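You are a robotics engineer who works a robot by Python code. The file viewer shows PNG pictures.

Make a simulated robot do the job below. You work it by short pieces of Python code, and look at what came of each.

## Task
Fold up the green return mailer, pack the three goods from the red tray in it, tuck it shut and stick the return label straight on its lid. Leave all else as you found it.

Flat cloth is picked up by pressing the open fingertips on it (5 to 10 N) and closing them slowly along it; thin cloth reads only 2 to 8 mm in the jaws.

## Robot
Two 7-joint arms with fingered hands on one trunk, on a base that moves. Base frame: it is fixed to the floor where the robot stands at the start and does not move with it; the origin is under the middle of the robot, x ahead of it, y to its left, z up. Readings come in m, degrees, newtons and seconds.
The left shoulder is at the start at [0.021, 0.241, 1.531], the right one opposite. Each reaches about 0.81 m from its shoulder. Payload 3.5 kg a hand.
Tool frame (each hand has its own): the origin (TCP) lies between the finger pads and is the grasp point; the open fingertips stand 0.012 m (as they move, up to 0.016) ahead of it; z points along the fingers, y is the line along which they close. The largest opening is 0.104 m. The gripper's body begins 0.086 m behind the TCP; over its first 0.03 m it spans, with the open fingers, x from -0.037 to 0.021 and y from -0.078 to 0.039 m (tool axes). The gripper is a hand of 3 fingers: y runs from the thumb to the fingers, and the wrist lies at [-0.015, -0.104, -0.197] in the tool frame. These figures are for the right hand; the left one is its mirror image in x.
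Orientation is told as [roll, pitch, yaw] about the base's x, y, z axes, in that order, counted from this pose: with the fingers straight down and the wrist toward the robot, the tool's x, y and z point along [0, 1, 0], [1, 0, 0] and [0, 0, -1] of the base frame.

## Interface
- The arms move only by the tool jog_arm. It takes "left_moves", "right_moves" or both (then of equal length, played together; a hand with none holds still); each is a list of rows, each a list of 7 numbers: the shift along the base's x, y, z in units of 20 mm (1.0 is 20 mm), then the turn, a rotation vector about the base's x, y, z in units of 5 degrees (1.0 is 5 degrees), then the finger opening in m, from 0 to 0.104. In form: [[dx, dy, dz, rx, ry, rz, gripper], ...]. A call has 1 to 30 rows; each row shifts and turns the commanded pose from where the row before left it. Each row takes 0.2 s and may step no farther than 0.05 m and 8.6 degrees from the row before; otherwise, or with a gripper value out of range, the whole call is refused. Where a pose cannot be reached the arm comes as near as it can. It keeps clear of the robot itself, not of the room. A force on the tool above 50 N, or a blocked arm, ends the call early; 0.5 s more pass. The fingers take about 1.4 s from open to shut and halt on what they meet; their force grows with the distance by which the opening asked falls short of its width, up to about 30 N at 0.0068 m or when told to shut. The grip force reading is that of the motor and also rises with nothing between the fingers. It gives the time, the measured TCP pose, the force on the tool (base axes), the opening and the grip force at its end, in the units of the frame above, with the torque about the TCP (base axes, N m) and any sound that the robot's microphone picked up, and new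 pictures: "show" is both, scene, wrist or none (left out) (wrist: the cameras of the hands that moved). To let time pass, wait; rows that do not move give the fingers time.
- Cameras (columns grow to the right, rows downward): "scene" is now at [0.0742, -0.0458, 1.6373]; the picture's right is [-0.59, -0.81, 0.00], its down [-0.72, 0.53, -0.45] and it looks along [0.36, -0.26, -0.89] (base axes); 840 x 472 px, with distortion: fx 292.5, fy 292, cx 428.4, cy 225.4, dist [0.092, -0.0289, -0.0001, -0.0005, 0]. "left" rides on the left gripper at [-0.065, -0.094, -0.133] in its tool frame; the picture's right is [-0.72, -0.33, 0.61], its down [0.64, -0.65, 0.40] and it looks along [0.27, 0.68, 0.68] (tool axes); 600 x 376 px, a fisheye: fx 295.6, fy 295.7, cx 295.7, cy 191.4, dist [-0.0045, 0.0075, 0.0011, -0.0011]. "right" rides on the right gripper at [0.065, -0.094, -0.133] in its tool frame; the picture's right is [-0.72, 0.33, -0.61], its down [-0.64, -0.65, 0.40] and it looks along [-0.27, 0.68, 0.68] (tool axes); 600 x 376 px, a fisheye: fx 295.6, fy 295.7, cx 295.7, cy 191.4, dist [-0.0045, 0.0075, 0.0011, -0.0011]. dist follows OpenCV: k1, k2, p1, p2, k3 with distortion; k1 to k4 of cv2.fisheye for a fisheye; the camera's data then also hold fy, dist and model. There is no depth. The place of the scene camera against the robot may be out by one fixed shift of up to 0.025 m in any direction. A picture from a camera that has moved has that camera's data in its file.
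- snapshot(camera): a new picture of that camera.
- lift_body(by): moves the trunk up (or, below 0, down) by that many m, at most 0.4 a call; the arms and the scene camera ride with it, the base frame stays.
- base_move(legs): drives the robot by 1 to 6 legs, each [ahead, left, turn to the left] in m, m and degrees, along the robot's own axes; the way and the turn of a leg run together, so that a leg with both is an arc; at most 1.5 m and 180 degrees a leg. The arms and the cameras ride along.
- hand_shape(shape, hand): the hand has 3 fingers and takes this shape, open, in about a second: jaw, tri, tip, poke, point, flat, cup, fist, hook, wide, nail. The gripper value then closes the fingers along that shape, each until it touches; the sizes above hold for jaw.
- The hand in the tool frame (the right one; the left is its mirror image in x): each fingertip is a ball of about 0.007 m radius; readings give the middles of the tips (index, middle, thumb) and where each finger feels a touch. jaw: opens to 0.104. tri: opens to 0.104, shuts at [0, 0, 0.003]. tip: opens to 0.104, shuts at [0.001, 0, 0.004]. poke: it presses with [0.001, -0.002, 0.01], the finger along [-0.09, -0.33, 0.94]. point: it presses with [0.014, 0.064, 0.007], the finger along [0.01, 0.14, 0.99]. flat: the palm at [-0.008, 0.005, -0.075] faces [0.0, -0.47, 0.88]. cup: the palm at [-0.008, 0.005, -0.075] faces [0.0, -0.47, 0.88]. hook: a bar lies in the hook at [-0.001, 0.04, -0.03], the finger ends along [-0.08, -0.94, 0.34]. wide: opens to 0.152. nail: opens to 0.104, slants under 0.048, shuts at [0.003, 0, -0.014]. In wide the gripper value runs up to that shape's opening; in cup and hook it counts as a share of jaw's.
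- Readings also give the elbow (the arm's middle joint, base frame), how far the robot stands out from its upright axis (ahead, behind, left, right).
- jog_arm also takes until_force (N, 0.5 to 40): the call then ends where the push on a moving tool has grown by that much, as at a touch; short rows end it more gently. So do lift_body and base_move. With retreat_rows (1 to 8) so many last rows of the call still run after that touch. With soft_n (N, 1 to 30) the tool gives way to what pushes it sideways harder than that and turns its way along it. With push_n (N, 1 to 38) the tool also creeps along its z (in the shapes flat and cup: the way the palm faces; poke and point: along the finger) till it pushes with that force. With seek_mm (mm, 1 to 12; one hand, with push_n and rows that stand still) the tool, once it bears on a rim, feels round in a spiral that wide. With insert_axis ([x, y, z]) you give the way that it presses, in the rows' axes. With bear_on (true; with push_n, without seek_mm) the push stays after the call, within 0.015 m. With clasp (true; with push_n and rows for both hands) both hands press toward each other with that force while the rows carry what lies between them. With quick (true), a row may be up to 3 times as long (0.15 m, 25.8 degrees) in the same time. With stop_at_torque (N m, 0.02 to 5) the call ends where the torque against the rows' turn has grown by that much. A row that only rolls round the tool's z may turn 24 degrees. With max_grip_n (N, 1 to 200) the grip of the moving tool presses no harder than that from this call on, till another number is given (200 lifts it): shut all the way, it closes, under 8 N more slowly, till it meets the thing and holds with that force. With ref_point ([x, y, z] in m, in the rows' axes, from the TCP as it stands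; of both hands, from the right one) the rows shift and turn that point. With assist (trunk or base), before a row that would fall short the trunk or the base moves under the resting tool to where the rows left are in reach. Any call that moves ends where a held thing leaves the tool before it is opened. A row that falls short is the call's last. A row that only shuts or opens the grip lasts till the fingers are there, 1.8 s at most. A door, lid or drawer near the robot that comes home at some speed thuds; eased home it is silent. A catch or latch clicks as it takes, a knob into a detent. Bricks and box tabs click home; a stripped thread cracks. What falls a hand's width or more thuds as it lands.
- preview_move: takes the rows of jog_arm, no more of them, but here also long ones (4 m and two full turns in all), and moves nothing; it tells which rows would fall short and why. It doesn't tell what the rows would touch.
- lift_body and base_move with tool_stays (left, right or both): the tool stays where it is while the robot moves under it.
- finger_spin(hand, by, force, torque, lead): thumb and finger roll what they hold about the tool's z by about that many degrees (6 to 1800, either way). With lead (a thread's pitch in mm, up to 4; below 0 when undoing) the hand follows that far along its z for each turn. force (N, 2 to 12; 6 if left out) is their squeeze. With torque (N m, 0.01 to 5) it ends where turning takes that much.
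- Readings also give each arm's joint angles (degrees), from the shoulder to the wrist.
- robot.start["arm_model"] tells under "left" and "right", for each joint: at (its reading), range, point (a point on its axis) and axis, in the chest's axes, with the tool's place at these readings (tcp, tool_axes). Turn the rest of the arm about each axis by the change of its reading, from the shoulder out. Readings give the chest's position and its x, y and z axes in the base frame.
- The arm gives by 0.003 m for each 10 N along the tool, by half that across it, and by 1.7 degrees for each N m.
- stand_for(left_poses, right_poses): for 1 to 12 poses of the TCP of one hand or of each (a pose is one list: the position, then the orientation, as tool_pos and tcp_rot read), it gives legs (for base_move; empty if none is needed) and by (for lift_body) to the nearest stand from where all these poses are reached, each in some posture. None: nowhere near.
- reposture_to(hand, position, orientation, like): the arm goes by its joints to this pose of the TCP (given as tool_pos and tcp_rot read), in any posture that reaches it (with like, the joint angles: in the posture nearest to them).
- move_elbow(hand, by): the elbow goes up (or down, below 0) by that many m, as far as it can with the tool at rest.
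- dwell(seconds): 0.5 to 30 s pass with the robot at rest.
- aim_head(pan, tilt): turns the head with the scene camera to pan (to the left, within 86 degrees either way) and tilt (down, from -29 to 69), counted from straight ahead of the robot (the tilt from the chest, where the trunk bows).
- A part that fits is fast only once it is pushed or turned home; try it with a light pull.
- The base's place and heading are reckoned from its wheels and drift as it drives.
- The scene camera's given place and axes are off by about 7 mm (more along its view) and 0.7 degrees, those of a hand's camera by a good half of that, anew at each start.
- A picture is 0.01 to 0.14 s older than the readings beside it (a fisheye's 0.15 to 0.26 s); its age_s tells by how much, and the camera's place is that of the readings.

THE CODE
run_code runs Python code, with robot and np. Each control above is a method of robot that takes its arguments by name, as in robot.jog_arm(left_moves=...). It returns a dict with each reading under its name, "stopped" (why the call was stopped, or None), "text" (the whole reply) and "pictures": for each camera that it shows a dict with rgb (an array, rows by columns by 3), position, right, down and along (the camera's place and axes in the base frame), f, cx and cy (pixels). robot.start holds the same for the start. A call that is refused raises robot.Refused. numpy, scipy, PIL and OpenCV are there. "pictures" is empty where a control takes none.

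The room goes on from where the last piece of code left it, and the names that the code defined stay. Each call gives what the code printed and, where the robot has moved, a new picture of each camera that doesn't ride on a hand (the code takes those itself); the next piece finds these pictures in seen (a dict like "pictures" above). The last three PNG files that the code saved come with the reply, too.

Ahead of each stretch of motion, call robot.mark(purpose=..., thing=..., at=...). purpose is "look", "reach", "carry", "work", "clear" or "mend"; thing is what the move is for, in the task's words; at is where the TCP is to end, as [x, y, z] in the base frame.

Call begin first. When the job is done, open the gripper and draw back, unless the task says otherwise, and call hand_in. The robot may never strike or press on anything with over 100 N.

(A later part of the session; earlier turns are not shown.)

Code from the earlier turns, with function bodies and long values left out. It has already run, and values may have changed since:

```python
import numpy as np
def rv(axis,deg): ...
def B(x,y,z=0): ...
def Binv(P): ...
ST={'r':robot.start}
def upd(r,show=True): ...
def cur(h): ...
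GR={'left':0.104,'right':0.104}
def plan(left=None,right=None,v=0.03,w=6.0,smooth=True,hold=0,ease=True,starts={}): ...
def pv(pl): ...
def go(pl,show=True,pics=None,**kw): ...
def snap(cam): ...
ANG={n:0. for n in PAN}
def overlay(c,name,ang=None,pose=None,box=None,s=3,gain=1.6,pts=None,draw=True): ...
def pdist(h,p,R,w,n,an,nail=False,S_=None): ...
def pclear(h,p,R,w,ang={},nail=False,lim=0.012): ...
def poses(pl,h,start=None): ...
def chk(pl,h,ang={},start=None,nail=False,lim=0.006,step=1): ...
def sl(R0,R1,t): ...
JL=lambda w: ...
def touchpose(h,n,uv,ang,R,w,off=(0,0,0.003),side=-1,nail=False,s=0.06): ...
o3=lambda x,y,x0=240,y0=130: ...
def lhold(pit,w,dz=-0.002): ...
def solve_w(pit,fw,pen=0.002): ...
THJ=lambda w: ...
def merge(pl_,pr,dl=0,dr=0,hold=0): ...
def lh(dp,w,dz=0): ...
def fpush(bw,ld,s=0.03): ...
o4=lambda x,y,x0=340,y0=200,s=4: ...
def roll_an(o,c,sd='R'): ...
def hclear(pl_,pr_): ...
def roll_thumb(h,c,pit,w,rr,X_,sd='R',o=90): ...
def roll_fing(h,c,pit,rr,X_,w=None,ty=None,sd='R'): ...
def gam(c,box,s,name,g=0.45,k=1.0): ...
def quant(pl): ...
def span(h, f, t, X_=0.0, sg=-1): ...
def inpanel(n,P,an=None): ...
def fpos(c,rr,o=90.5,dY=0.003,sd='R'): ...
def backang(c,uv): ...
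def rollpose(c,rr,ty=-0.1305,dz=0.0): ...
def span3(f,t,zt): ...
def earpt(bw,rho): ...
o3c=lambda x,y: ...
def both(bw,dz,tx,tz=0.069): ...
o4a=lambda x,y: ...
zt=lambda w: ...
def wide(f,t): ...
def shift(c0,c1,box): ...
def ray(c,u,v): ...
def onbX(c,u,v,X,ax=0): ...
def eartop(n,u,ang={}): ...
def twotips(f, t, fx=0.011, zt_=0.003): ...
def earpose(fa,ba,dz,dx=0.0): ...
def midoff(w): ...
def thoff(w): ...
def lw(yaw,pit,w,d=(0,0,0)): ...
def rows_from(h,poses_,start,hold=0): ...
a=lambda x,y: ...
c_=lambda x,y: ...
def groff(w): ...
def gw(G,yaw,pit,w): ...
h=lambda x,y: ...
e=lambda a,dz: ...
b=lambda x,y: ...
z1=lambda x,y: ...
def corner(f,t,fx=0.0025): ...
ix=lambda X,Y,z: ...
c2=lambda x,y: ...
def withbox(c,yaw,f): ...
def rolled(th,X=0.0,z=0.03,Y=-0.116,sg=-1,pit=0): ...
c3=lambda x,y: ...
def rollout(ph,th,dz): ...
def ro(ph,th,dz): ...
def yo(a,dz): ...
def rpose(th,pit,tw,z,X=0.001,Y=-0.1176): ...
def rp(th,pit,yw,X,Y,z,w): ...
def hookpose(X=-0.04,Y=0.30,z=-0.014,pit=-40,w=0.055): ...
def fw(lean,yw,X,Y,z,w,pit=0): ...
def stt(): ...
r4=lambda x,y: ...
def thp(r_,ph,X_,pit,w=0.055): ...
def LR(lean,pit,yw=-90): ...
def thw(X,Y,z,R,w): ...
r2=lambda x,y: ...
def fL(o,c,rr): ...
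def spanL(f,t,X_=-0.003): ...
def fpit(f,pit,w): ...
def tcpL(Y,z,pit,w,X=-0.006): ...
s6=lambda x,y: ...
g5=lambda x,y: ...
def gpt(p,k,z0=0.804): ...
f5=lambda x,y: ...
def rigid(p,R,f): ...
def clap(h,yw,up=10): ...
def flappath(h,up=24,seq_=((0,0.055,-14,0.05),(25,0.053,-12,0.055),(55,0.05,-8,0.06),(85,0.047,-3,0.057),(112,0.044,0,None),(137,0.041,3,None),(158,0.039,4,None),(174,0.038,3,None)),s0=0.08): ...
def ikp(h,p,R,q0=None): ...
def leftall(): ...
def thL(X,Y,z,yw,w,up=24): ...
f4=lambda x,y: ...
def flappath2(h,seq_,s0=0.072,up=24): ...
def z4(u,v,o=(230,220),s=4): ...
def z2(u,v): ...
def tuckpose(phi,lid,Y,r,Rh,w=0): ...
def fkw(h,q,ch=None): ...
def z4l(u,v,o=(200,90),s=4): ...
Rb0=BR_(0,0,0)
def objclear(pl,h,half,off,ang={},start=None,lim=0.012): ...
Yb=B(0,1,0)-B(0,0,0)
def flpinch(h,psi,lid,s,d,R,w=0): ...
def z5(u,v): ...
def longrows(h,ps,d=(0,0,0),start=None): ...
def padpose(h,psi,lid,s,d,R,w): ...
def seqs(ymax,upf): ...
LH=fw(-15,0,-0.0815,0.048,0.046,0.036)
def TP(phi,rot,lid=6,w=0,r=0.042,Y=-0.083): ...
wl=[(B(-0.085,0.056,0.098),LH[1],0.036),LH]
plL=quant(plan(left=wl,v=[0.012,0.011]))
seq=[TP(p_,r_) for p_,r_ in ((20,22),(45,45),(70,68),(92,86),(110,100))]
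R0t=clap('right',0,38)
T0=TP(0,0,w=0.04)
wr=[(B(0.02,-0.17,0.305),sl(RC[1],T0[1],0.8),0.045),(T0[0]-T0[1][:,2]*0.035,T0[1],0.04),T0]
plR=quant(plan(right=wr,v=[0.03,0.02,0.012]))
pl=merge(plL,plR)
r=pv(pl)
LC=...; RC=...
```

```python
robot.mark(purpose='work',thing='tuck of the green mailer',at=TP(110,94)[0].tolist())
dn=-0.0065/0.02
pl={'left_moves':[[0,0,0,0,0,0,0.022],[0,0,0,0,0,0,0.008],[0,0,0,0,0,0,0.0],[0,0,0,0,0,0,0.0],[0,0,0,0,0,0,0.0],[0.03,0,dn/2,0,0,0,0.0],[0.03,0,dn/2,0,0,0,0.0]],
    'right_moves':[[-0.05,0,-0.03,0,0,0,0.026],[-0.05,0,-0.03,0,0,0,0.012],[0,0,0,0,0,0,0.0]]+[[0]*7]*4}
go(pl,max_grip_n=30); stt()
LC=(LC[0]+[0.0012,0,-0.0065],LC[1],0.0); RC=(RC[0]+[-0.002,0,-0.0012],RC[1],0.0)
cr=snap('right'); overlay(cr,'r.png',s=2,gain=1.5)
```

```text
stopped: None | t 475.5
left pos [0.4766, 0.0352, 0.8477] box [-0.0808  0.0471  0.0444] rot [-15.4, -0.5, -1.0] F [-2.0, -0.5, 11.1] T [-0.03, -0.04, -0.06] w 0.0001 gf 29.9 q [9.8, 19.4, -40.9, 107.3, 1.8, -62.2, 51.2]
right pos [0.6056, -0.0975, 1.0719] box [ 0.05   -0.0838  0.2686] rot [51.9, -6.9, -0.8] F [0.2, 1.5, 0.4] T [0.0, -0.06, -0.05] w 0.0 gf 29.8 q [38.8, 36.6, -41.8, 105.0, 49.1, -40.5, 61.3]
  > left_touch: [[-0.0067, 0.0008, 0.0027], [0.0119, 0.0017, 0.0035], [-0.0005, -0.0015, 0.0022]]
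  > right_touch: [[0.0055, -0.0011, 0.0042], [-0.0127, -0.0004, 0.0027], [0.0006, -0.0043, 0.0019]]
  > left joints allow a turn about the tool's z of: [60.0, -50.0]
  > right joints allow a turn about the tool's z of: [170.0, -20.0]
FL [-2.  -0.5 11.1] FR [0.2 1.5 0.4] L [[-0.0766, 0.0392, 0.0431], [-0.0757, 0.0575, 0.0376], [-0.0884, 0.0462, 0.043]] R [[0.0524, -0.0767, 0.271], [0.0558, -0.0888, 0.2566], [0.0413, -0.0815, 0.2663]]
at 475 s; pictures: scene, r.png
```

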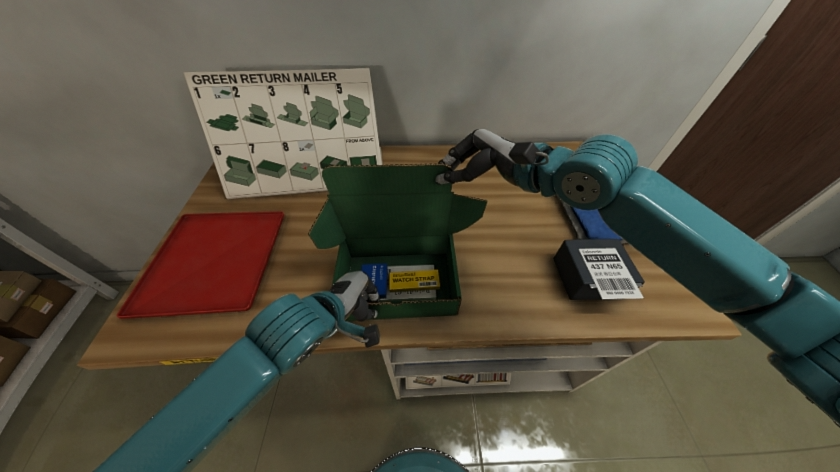

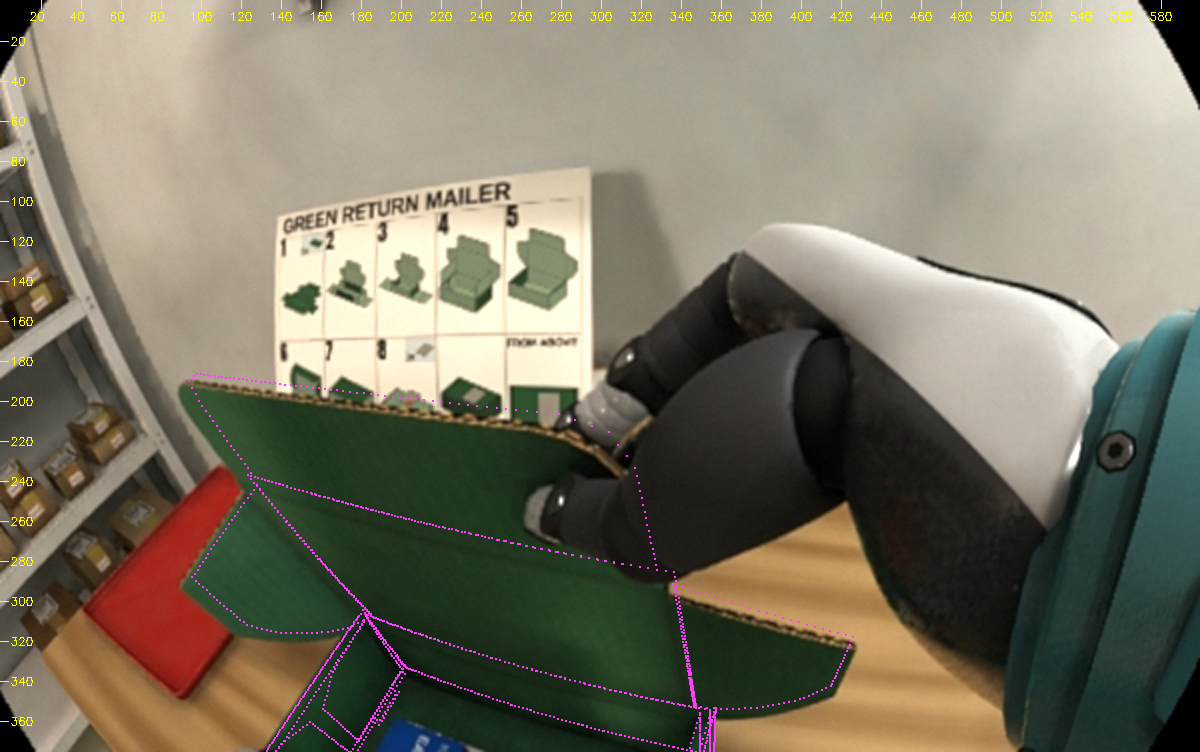

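```python
Z0=TP(0,0,lid=7.3); dlt=RC[0]-Z0[0]; print(np.round(dlt,4))
def TQ(phi,rot,lid=7.3,w=0):
    P=TP(phi,rot,lid=lid,w=w); return (P[0]+dlt*[0,1,1],P[1],w)
wr=[TQ(20,22),TQ(45,46),TQ(70,67)]
pl=plan(right=wr,v=0.008,w=5.5,starts={'right':RC}); r=pv(pl)
if 'every row' in r['text']:
    go(pl); RC=wr[-1]; stt()
    cs=snap('scene'); cr=snap('right'); cl=snap('left')
    overlay(cs,'s.png',ang={'tuck':70,'lid':7.3},box=(260,150,540,360),s=4,gain=1.4); overlay(cr,'r.png',ang={'tuck':70,'lid':7.3},s=2,gain=1.5)
```

```text
[ 0.0023 -0.0001 -0.0006]
14 rows: every row is in reach
right fingertips at the last pose, as now bent (base frame): [[0.567, -0.092, 1.042], [0.581, -0.104, 1.039], [0.567, -0.097, 1.03]]
stopped: None | t 478.7
left pos [0.4764, 0.0356, 0.8475] box [-0.081   0.0475  0.0442] rot [-15.4, -0.5, -1.0] F [-0.9, -1.9, 9.8] T [0.04, -0.04, -0.11] w 0.0001 gf 30.0 q [9.9, 19.3, -40.9, 107.2, 1.9, -62.2, 51.2]
right pos [0.5644, -0.0981, 1.0422] box [ 0.0088 -0.0849  0.2389] rot [52.9, -74.8, -1.3] F [-3.2, 1.5, 8.7] T [0.12, -0.06, 0.01] w 0.0 gf 29.7 q [15.1, 26.4, -36.6, 86.9, 8.8, 37.5, 35.4]
  > left_touch: [[-0.0047, 0.0005, 0.0034], [0.0111, 0.0009, 0.0046], [0.0013, -0.0018, 0.0027]]
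  > right_touch: [[0.0072, 0.0012, 0.0032], [-0.0105, 0.0002, 0.0034], [-0.0003, -0.0021, 0.0019]]
  > right joints allow a turn about the tool's z of: [60.0, -220.0]
FL [-0.9 -1.9  9.8] FR [-3.2  1.5  8.7] L [[-0.076, 0.0424, 0.0425], [-0.0759, 0.0579, 0.0374], [-0.0883, 0.0477, 0.0419]] R [[0.007, -0.0765, 0.2447], [0.0217, -0.0888, 0.2398], [0.0081, -0.0823, 0.2318]]
at 479 s; pictures: scene, s.png, r.png
```

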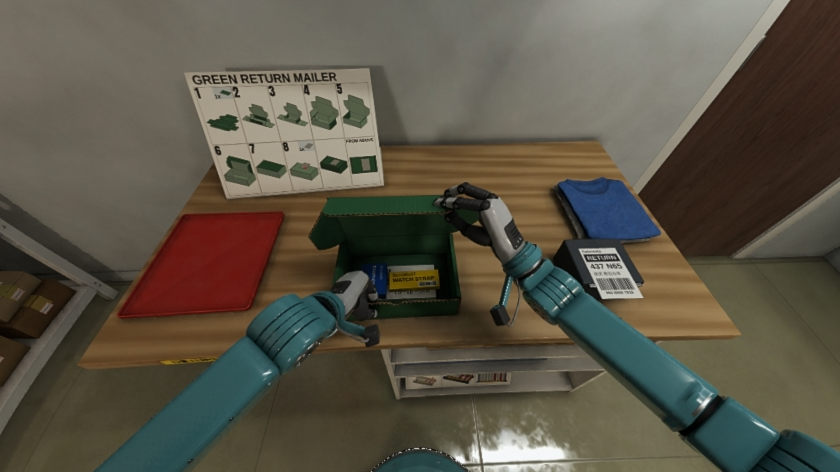

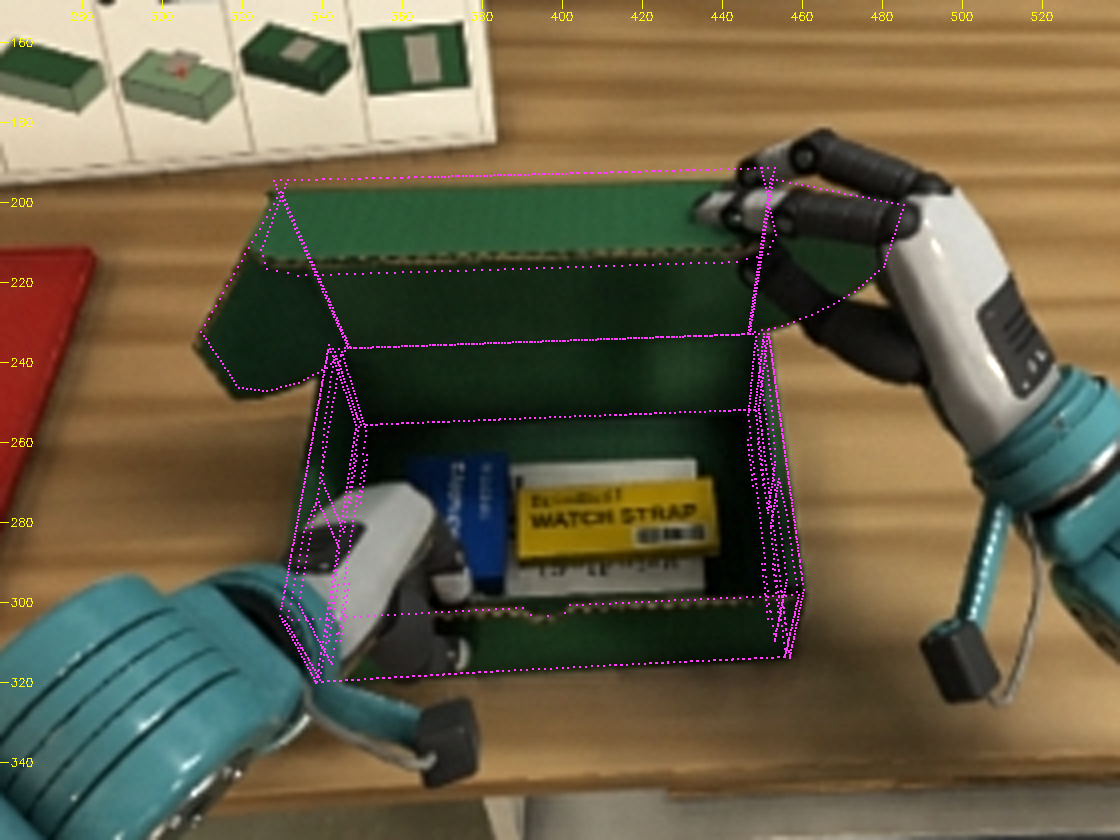

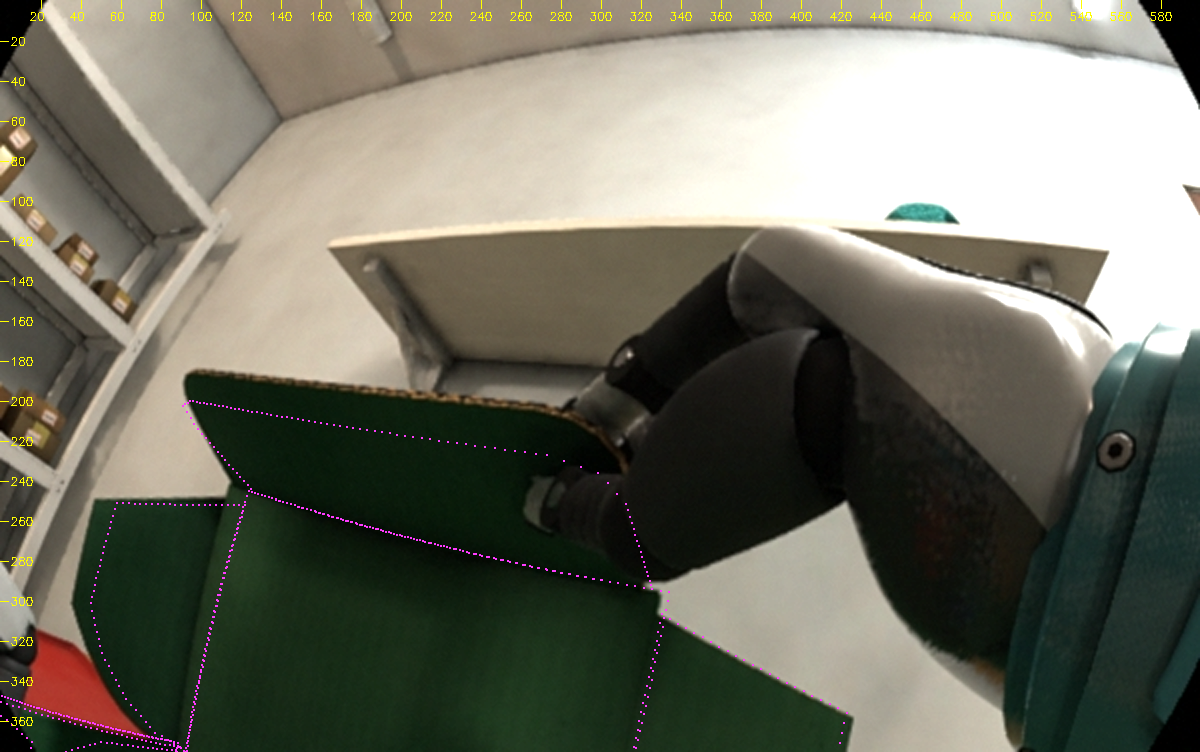

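```python
wr=[TQ(95,84,lid=6.5),TQ(120,98,lid=6)]
print(pclear('right',*wr[-1],{'tuck':110,'lid':9},lim=0.02))
pl=plan(right=wr,v=0.007,w=4.5,starts={'right':RC}); r=pv(pl)
if 'every row' in r['text']:
    go(pl); RC=wr[-1]; stt()
    cs=snap('scene'); cr=snap('right'); cl=snap('left')
    overlay(cs,'s.png',ang={'tuck':108,'lid':9},box=(260,150,540,360),s=4,gain=1.4); overlay(cr,'r.png',ang={'tuck':108,'lid':9},s=2,gain=1.5)
```

```text
{'front': (0.0112, 19), 'lid': (0.0152, 60), 'tuck': (-0.007, 50), 'feR': (0.0087, 19), 'outR': (0.0063, 19), 'topR': (0.0098, 19), 'inR': (0.017, 19), 'table': 0.027}
8 rows: every row is in reach
right fingertips at the last pose, as now bent (base frame): [[0.574, -0.09, 1.008], [0.588, -0.103, 1.011], [0.58, -0.096, 0.997]]
stopped: None | t 480.7
left pos [0.4764, 0.0356, 0.8475] box [-0.081   0.0475  0.0442] rot [-15.4, -0.5, -1.0] F [0.0, -2.9, 9.0] T [-0.02, -0.09, -0.07] w 0.0001 gf 29.7 q [9.8, 19.3, -41.0, 107.2, 1.8, -62.2, 51.2]
right pos [0.5752, -0.0965, 1.0079] box [ 0.0196 -0.0832  0.2046] rot [-130.1, -74.3, -178.7] F [-3.7, 0.3, 10.2] T [0.16, -0.25, -0.07] w 0.0 gf 30.3 q [34.1, 8.0, -38.6, 30.2, -1.6, 92.3, 20.9]
  > left_touch: [[-0.0048, 0.0009, 0.0037], [0.0118, 0.0009, 0.0028], [0.0007, -0.0021, 0.0019]]
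  > right_touch: [[0.0049, -0.002, 0.005], [-0.0152, 0.0025, 0.0075], [-0.0016, -0.0042, 0.0009]]
  > right joints allow a turn about the tool's z of: [110.0, -150.0]
FL [ 0.  -2.9  9. ] FR [-3.7  0.2 10.2] L [[-0.076, 0.0424, 0.0425], [-0.0759, 0.0579, 0.0374], [-0.0883, 0.0477, 0.0419]] R [[0.0175, -0.0773, 0.2066], [0.0295, -0.088, 0.2144], [0.0254, -0.083, 0.1978]]
at 481 s; pictures: scene, s.png, r.png
```

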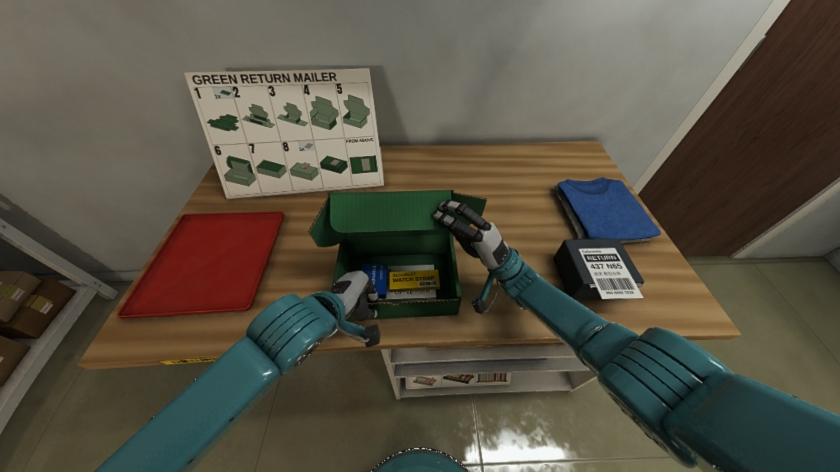

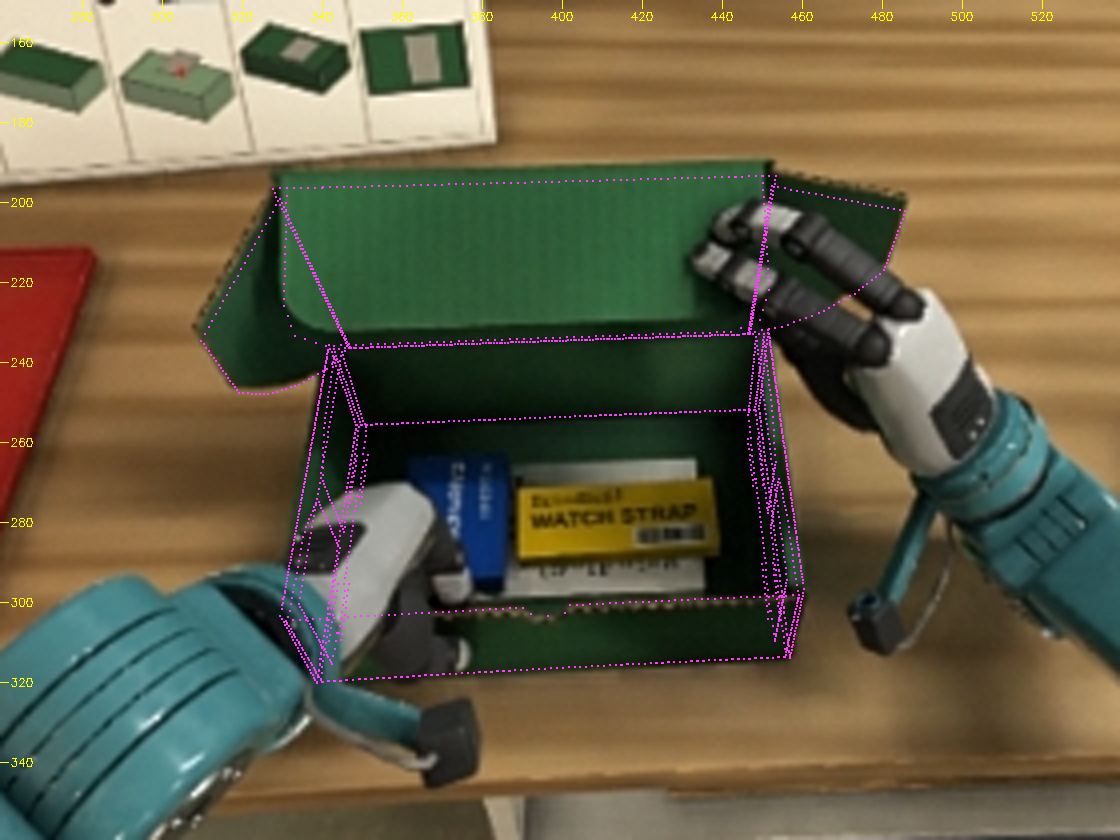

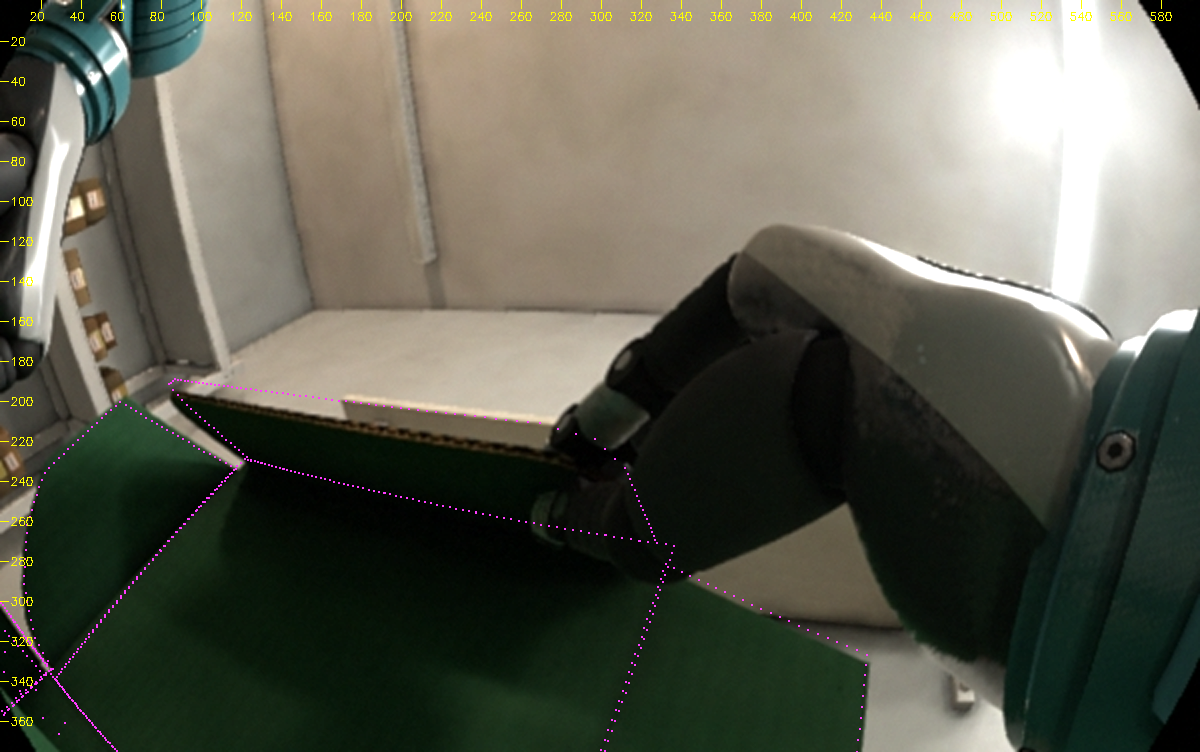

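```python
ANG.update(lid=7,tuck=60)
FS,FD=0.097,0.047
def FQ(psi,lid,yw,up=20,w=0): return flpinch('right',psi,lid,FS,FD,clap('right',yw,up),w)
F0=FQ(0,7,4,20,0.04)
A1=TQ(90,82,lid=7); A2=TQ(64,62,lid=7); A3=(TQ(60,58,lid=7)[0],TQ(60,58,lid=7)[1],0.03)
A4=(A3[0]-A3[1][:,2]*0.03+B(0,-0.015,0)-B(0,0,0),sl(A3[1],F0[1],0.15),0.04)
A5=(B(0.05,-0.178,0.247),sl(A3[1],F0[1],0.85),0.04); A6=(F0[0]+B(-0.002,-0.008,0.028)-B(0,0,0),F0[1],0.04)
wr=[A1,A2,A3,A4,A5,A6,F0]
pl=quant(plan(right=wr,v=[0.009,0.009,0.0014,0.014,0.02,0.016,0.012],w=6.5,starts={'right':RC})); r=pv(pl); chk(pl,'right',{},RC,lim=0.009); print(np.round([x[6] for x in pl['right_moves']],3))
```

```text
25 rows: every row is in reach
right fingertips at the last pose, as now bent (base frame): [[0.621, -0.168, 0.98], [0.626, -0.174, 0.964], [0.611, -0.172, 0.974]]
   1 [ 0.015 -0.085  0.212] 0.0 {'tuck': (0.0046, 58)}
   2 [ 0.013 -0.085  0.22 ] 0.0 {'tuck': (-0.0024, 58)}
   3 [ 0.013 -0.085  0.227] 0.0 {'tuck': (-0.0069, 48)}
   4 [ 0.014 -0.085  0.234] 0.0 {'tuck': (-0.007, 60)}
   5 [ 0.015 -0.085  0.239] 0.0 {'tuck': (-0.0054, 50)}
   6 [ 0.016 -0.085  0.24 ] 0.011 {'tuck': (0.0018, 60)}
[0.    0.    0.    0.    0.    0.    0.011 0.024 0.032 0.035 0.04  0.04
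 0.04  0.04  0.04  0.04  0.04  0.04  0.04  0.04  0.04  0.04  0.04  0.04
 0.04 ]
at 481 s; pictures: scene
```

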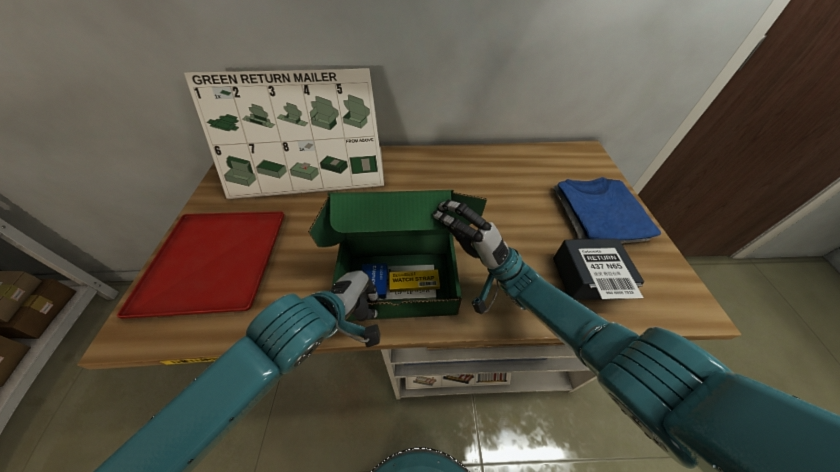

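```python
pl=quant(plan(right=wr,v=[0.009,0.009,0.001,0.013,0.02,0.016,0.012],w=6.5,starts={'right':RC}))
robot.mark(purpose='reach',thing='right lid flap of the green mailer',at=F0[0].tolist())
r=go(pl); RC=F0; stt()
cs=snap('scene'); cr=snap('right'); cl=snap('left')
overlay(cs,'s.png',box=(260,150,540,360),s=4,gain=1.4); overlay(cr,'r.png',s=2,gain=1.5); overlay(cl,'l.png',s=2,gain=1.5)
```

```text
stopped: None | t 486.3
left pos [0.4765, 0.036, 0.8473] box [-0.0809  0.0479  0.044 ] rot [-15.3, -0.4, -0.9] F [-1.5, -0.3, 10.2] T [0.0, -0.06, -0.04] w 0.0002 gf 30.1 q [9.8, 19.3, -40.9, 107.3, 1.8, -62.4, 51.2]
right pos [0.6177, -0.1738, 0.9781] box [ 0.0632 -0.1599  0.1748] rot [70.2, 0.0, -4.7] F [-0.4, -0.5, -0.4] T [0.02, 0.02, -0.01] w 0.04 gf 0.0 q [59.4, 48.5, -91.9, 80.4, 39.4, 16.5, 105.3]
  > left_touch: [[-0.0037, 0.0005, 0.0027], [0.0084, 0.001, 0.0041], [0.0001, -0.0025, 0.002]]
  > right joints allow a turn about the tool's z of: [40.0, -60.0]
FL [-1.5 -0.3 10.2] FR [-0.4 -0.5 -0.4] L [[-0.0756, 0.0434, 0.043], [-0.076, 0.0556, 0.037], [-0.0882, 0.0474, 0.042]] R [[0.0901, -0.1554, 0.1789], [0.0901, -0.162, 0.1635], [0.0361, -0.1553, 0.1735]]
at 486 s; pictures: scene, s.png, r.png, l.png
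```

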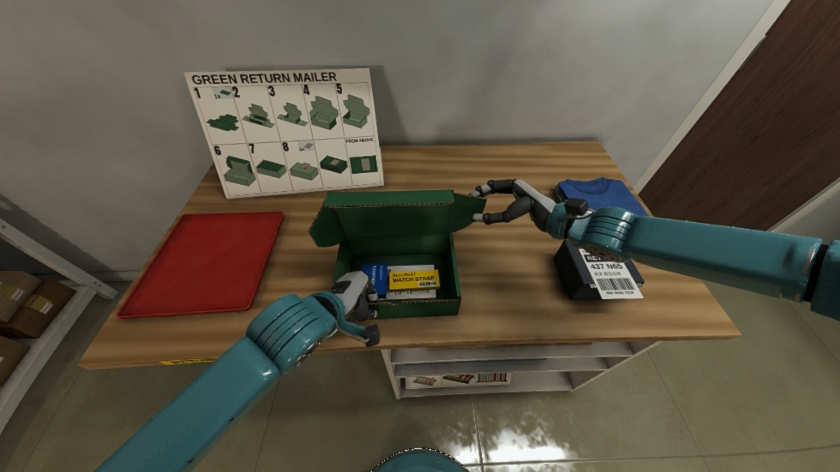

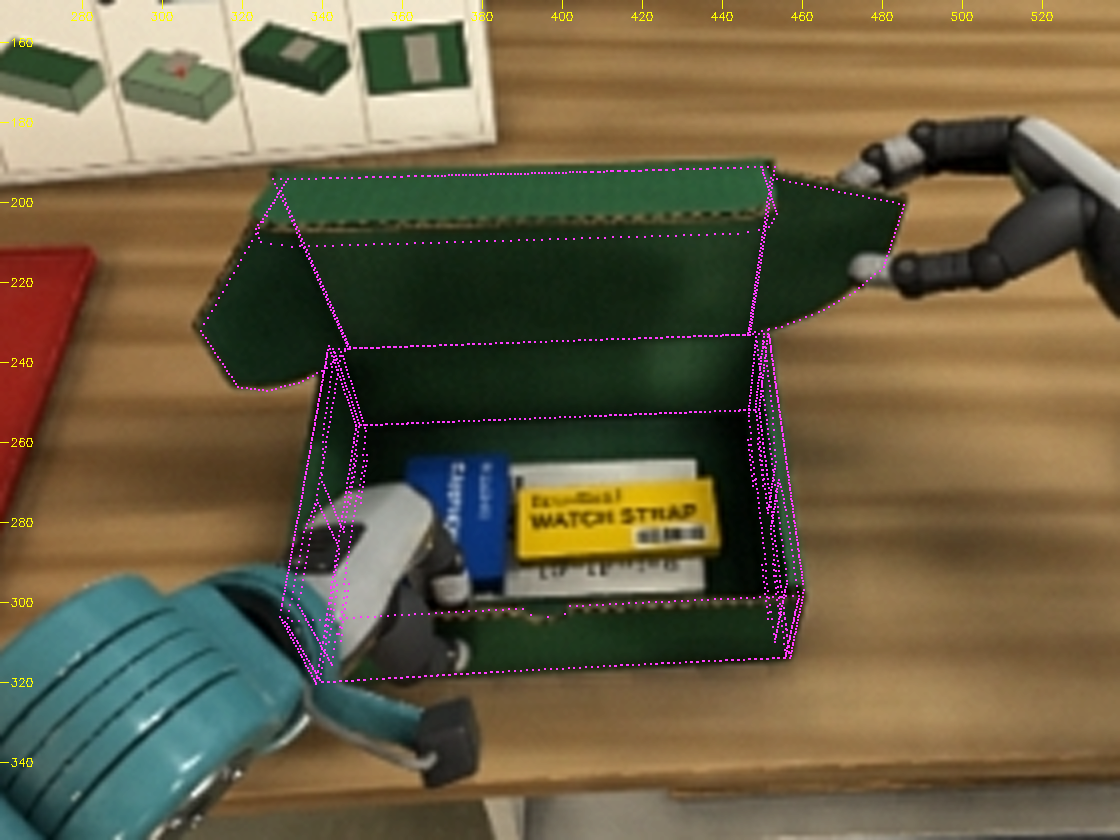

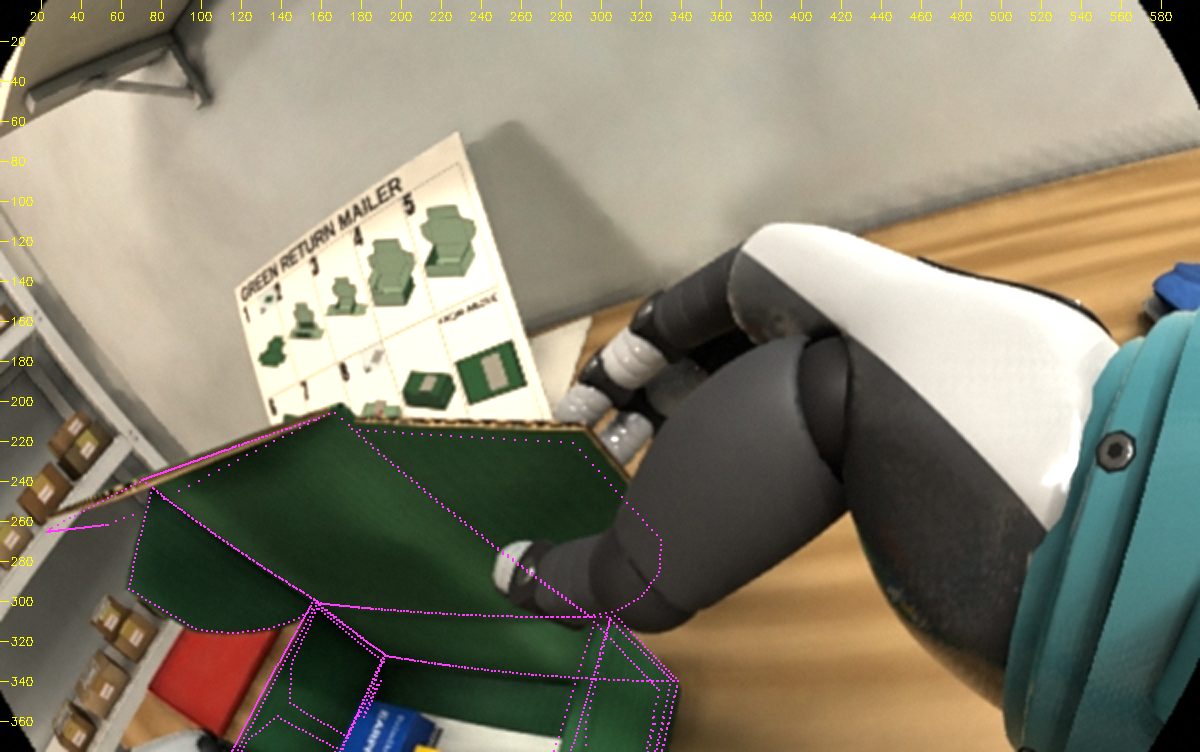

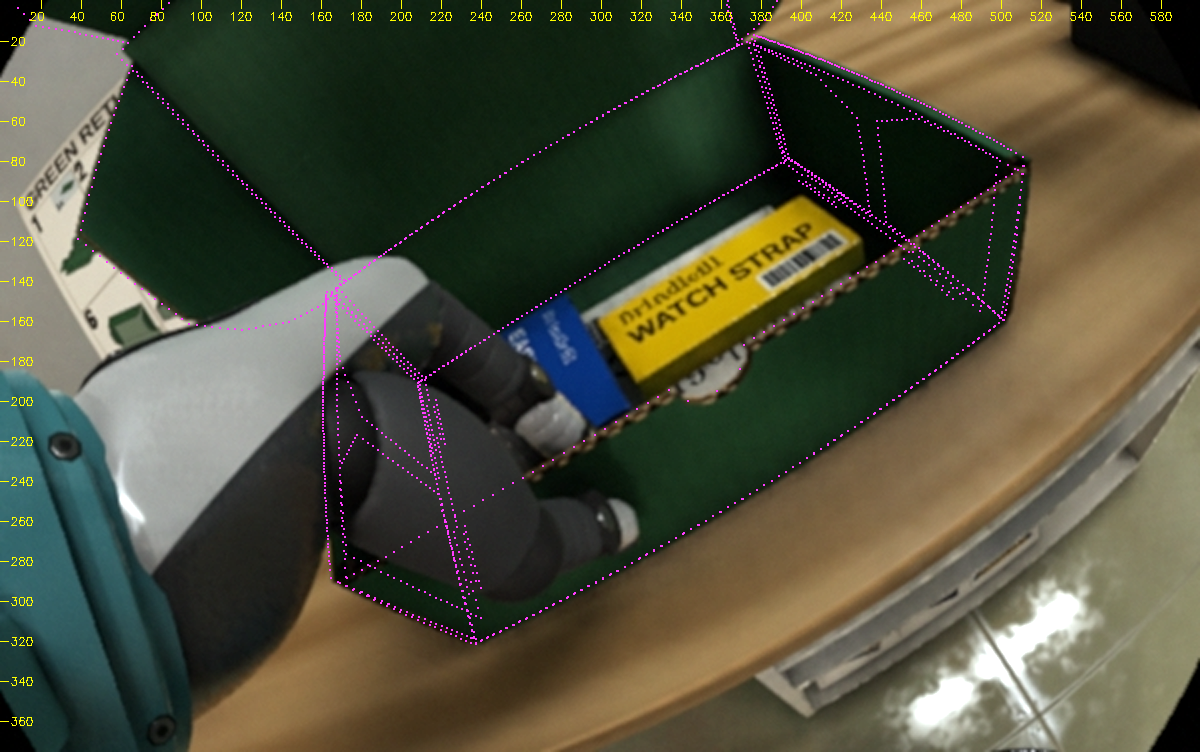

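```python
ANG.update(lid=6,tuck=55)
RL_=clap('left',25,24)
def LP(psi,lid,R=None,w=0.04,s=0.092,d=0.038): return padpose('left',psi,lid,s,d,RL_ if R is None else R,w)
for ymax,up in ((80,20),(72,20)):
    Rr=[FQ(30,6,28,up),FQ(60,6,52,up),FQ(60,6,52,up),FQ(60,6,52,up),FQ(60,6,52,up),FQ(80,6,(52+ymax)/2,up),FQ(98,7,ymax,up),FQ(97,20,ymax,up),FQ(96,32,ymax,up-3),FQ(93,44,ymax,up-6)]
    L_=[LC,LC,(B(-0.083,0.075,0.11),LH[1],0.03),(B(-0.06,0.17,0.15),sl(LH[1],RL_,0.6),0.04),LP(58,6),LP(80,6),LP(98,7),LP(97,20),LP(96,32),LP(93,44)]
    r=robot.preview_move(left_moves=longrows('left',L_),right_moves=longrows('right',Rr)); print(ymax,up,r['text'].split('\nleft fingertips')[0])
    for a,b,(ps,ld) in zip(L_,Rr,[(30,6),(60,6),(60,6),(60,6),(60,6),(80,6),(98,7),(97,20),(96,32),(93,44)]):
        an={'flR':ps,'flL':max(ps,60),'lid':ld}
        print('  ',ps,ld,np.round(Binv(a[0]),3),np.round(Binv(b[0]),3),hclear(a,b),pclear('left',*a,an,lim=0.012),pclear('right',*b,an,lim=0.012))
```

```text
80 20 every row is in reach
   30 6 [-0.08   0.048  0.04 ] [ 0.042 -0.154  0.171] 0.211 {'front': (-0.003, 40)} {'flR': (-0.0024, 40)}
   60 6 [-0.08   0.048  0.04 ] [ 0.023 -0.136  0.169] 0.123 {'front': (-0.003, 40)} {'flR': (-0.0025, 40)}
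   60 6 [-0.083  0.075  0.11 ] [ 0.023 -0.136  0.169] 0.135 {} {'flR': (-0.0025, 40)}
   60 6 [-0.06  0.17  0.15] [ 0.023 -0.136  0.169] 0.275 {} {'flR': (-0.0025, 40)}
   60 6 [0.014 0.13  0.169] [ 0.023 -0.136  0.169] 0.232 {'flL': (0.0012, 50)} {'flR': (-0.0025, 40)}
   80 6 [0.005 0.119 0.168] [ 0.017 -0.121  0.168] 0.194 {'flL': (0.0, 50)} {'flR': (-0.0027, 40)}
   98 7 [-0.     0.108  0.166] [ 0.015 -0.105  0.167] 0.133 {'flL': (-0.0, 50)} {'flR': (-0.0029, 40)}
   97 20 [-0.018  0.109  0.152] [-0.004 -0.106  0.151] 0.135 {'flL': (0.0, 50)} {'flR': (-0.0028, 40)}
   96 32 [-0.031  0.109  0.136] [-0.018 -0.107  0.133] 0.137 {'flL': (-0.0, 50)} {'flR': (-0.0027, 40)}
   93 44 [-0.041  0.111  0.118] [-0.028 -0.109  0.113] 0.143 {'flL': (0.0, 50)} {'flR': (-0.0026, 40)}
72 20 every row is in reach
   30 6 [-0.08   0.048  0.04 ] [ 0.042 -0.154  0.171] 0.211 {'front': (-0.003, 40)} {'flR': (-0.0024, 40)}
   60 6 [-0.08   0.048  0.04 ] [ 0.023 -0.136  0.169] 0.123 {'front': (-0.003, 40)} {'flR': (-0.0025, 40)}
   60 6 [-0.083  0.075  0.11 ] [ 0.023 -0.136  0.169] 0.135 {} {'flR': (-0.0025, 40)}
   60 6 [-0.06  0.17  0.15] [ 0.023 -0.136  0.169] 0.275 {} {'flR': (-0.0025, 40)}
   60 6 [0.014 0.13  0.169] [ 0.023 -0.136  0.169] 0.232 {'flL': (0.0012, 50)} {'flR': (-0.0025, 40)}
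   80 6 [0.005 0.119 0.168] [ 0.017 -0.121  0.168] 0.201 {'flL': (0.0, 50)} {'flR': (-0.0029, 40)}
   98 7 [-0.     0.108  0.166] [ 0.015 -0.106  0.167] 0.152 {'flL': (-0.0, 50)} {'flR': (-0.0034, 40)}
   97 20 [-0.018  0.109  0.152] [-0.004 -0.106  0.151] 0.154 {'flL': (0.0, 50)} {'flR': (-0.0033, 40)}
   96 32 [-0.031  0.109  0.136] [-0.018 -0.107  0.133] 0.157 {'flL': (-0.0, 50)} {'flR': (-0.0032, 40)}
   93 44 [-0.041  0.111  0.118] [-0.027 -0.11   0.113] 0.164 {'flL': (0.0, 50)} {'flR': (-0.003, 40)}
at 486 s; pictures: scene
```

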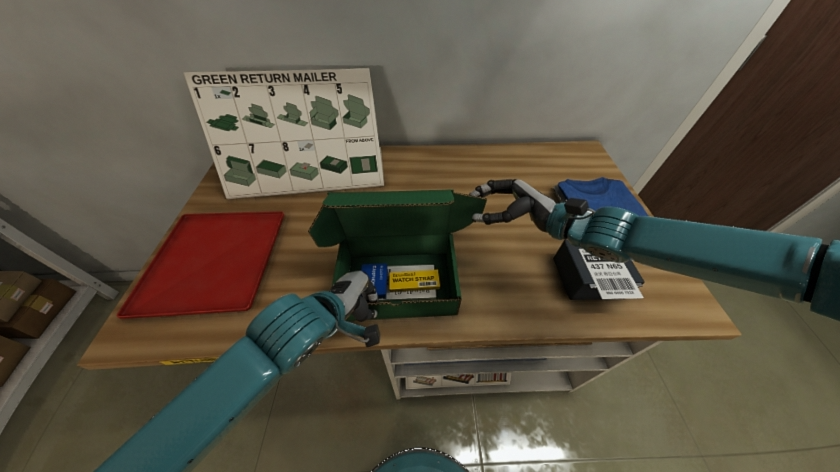

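```python
robot.mark(purpose='work',thing='right lid flap of the green mailer',at=FQ(80,6,66)[0].tolist())
F0c=FQ(0,6,4)
d_=(F0c[0]-RC[0])/0.02
go({'right_moves':[list(d_)+[0,0,0,0.026],[0,0,0,0,0,0,0.0]]},max_grip_n=25); RC=F0c; stt()
wr=[FQ(15,6.5,17),FQ(35,6,34),FQ(58,5.5,52),FQ(82,5,68)]
pl=plan(right=wr,v=0.007,w=5,starts={'right':RC}); r=pv(pl); print(hclear(LC,wr[-1]))
if 'every row' in r['text'] and 'right_touch' in ST['r']:
    go(pl); RC=wr[-1]; stt()
    cs=snap('scene'); cr=snap('right'); cl=snap('left')
    an={'flR':80}
    overlay(cs,'s.png',ang=an,box=(260,150,540,360),s=4,gain=1.4); overlay(cr,'r.png',ang=an,s=2,gain=1.5); overlay(cl,'l.png',ang=an,s=2,gain=1.5)
```

```text
stopped: None | t 488.8
left pos [0.4767, 0.0357, 0.8472] box [-0.0807  0.0476  0.0439] rot [-15.4, -0.4, -1.0] F [-2.6, -1.2, 10.2] T [0.02, -0.07, -0.04] w 0.0001 gf 29.9 q [9.9, 19.3, -40.9, 107.2, 1.9, -62.3, 51.2]
right pos [0.62, -0.1727, 0.979] box [ 0.0655 -0.1587  0.1757] rot [70.2, -0.1, -4.7] F [0.3, 3.0, 0.5] T [0.0, -0.07, 0.02] w 0.0014 gf 25.1 q [59.6, 48.2, -92.1, 80.0, 39.3, 16.6, 105.5]
  > left_touch: [[-0.0064, 0.0008, 0.0028], [0.0127, 0.0008, 0.0037], [-0.001, -0.0023, 0.002]]
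  > right_touch: [[0.0048, 0.0003, 0.0034], [-0.0121, 0.0025, 0.0037], [0.0003, -0.0027, 0.0019]]
  > right joints allow a turn about the tool's z of: [40.0, -50.0]
FL [-2.6 -1.2 10.2] FR [0.3 3.  0.5] L [[-0.0761, 0.0407, 0.0427], [-0.0752, 0.0593, 0.0364], [-0.088, 0.0471, 0.0419]] R [[0.0698, -0.1543, 0.1808], [0.0715, -0.1588, 0.1629], [0.0577, -0.1568, 0.1756]]
14 rows: every row is in reach
right fingertips at the last pose, as now bent (base frame): [[0.579, -0.134, 0.977], [0.575, -0.137, 0.96], [0.572, -0.124, 0.972]]
0.047
stopped: None | t 493.1
left pos [0.4767, 0.0359, 0.8471] box [-0.0807  0.0478  0.0438] rot [-15.3, -0.4, -0.9] F [-3.2, 1.0, 10.6] T [-0.03, -0.08, 0.02] w 0.0001 gf 30.0 q [9.8, 19.3, -40.9, 107.2, 1.8, -62.4, 51.2]
right pos [0.5717, -0.136, 0.9729] box [ 0.0166 -0.1227  0.1696] rot [70.2, 0.1, -69.2] F [1.1, -3.4, -0.4] T [-0.02, -0.11, -0.05] w 0.0001 gf 25.1 q [10.1, 11.4, -46.5, 103.4, -56.7, -70.4, 151.6]
  > left_touch: [[-0.006, 0.001, 0.0025], [0.012, 0.0012, 0.0045], [0.0006, -0.0016, 0.0022]]
  > right_touch: [[0.0024, -0.0001, 0.0029], [-0.0146, -0.0001, 0.0039], [-0.0012, -0.0029, 0.0014]]
  > right joints allow a turn about the tool's z of: [50.0, -360.0]
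FL [-3.2  1.  10.6] FR [ 1.1 -3.4 -0.4] L [[-0.076, 0.0409, 0.0426], [-0.0758, 0.0578, 0.0375], [-0.0876, 0.0489, 0.0416]] R [[0.0212, -0.1252, 0.171], [0.0167, -0.1285, 0.1551], [0.0153, -0.115, 0.1678]]
at 493 s; pictures: scene, s.png, r.png, l.png
```

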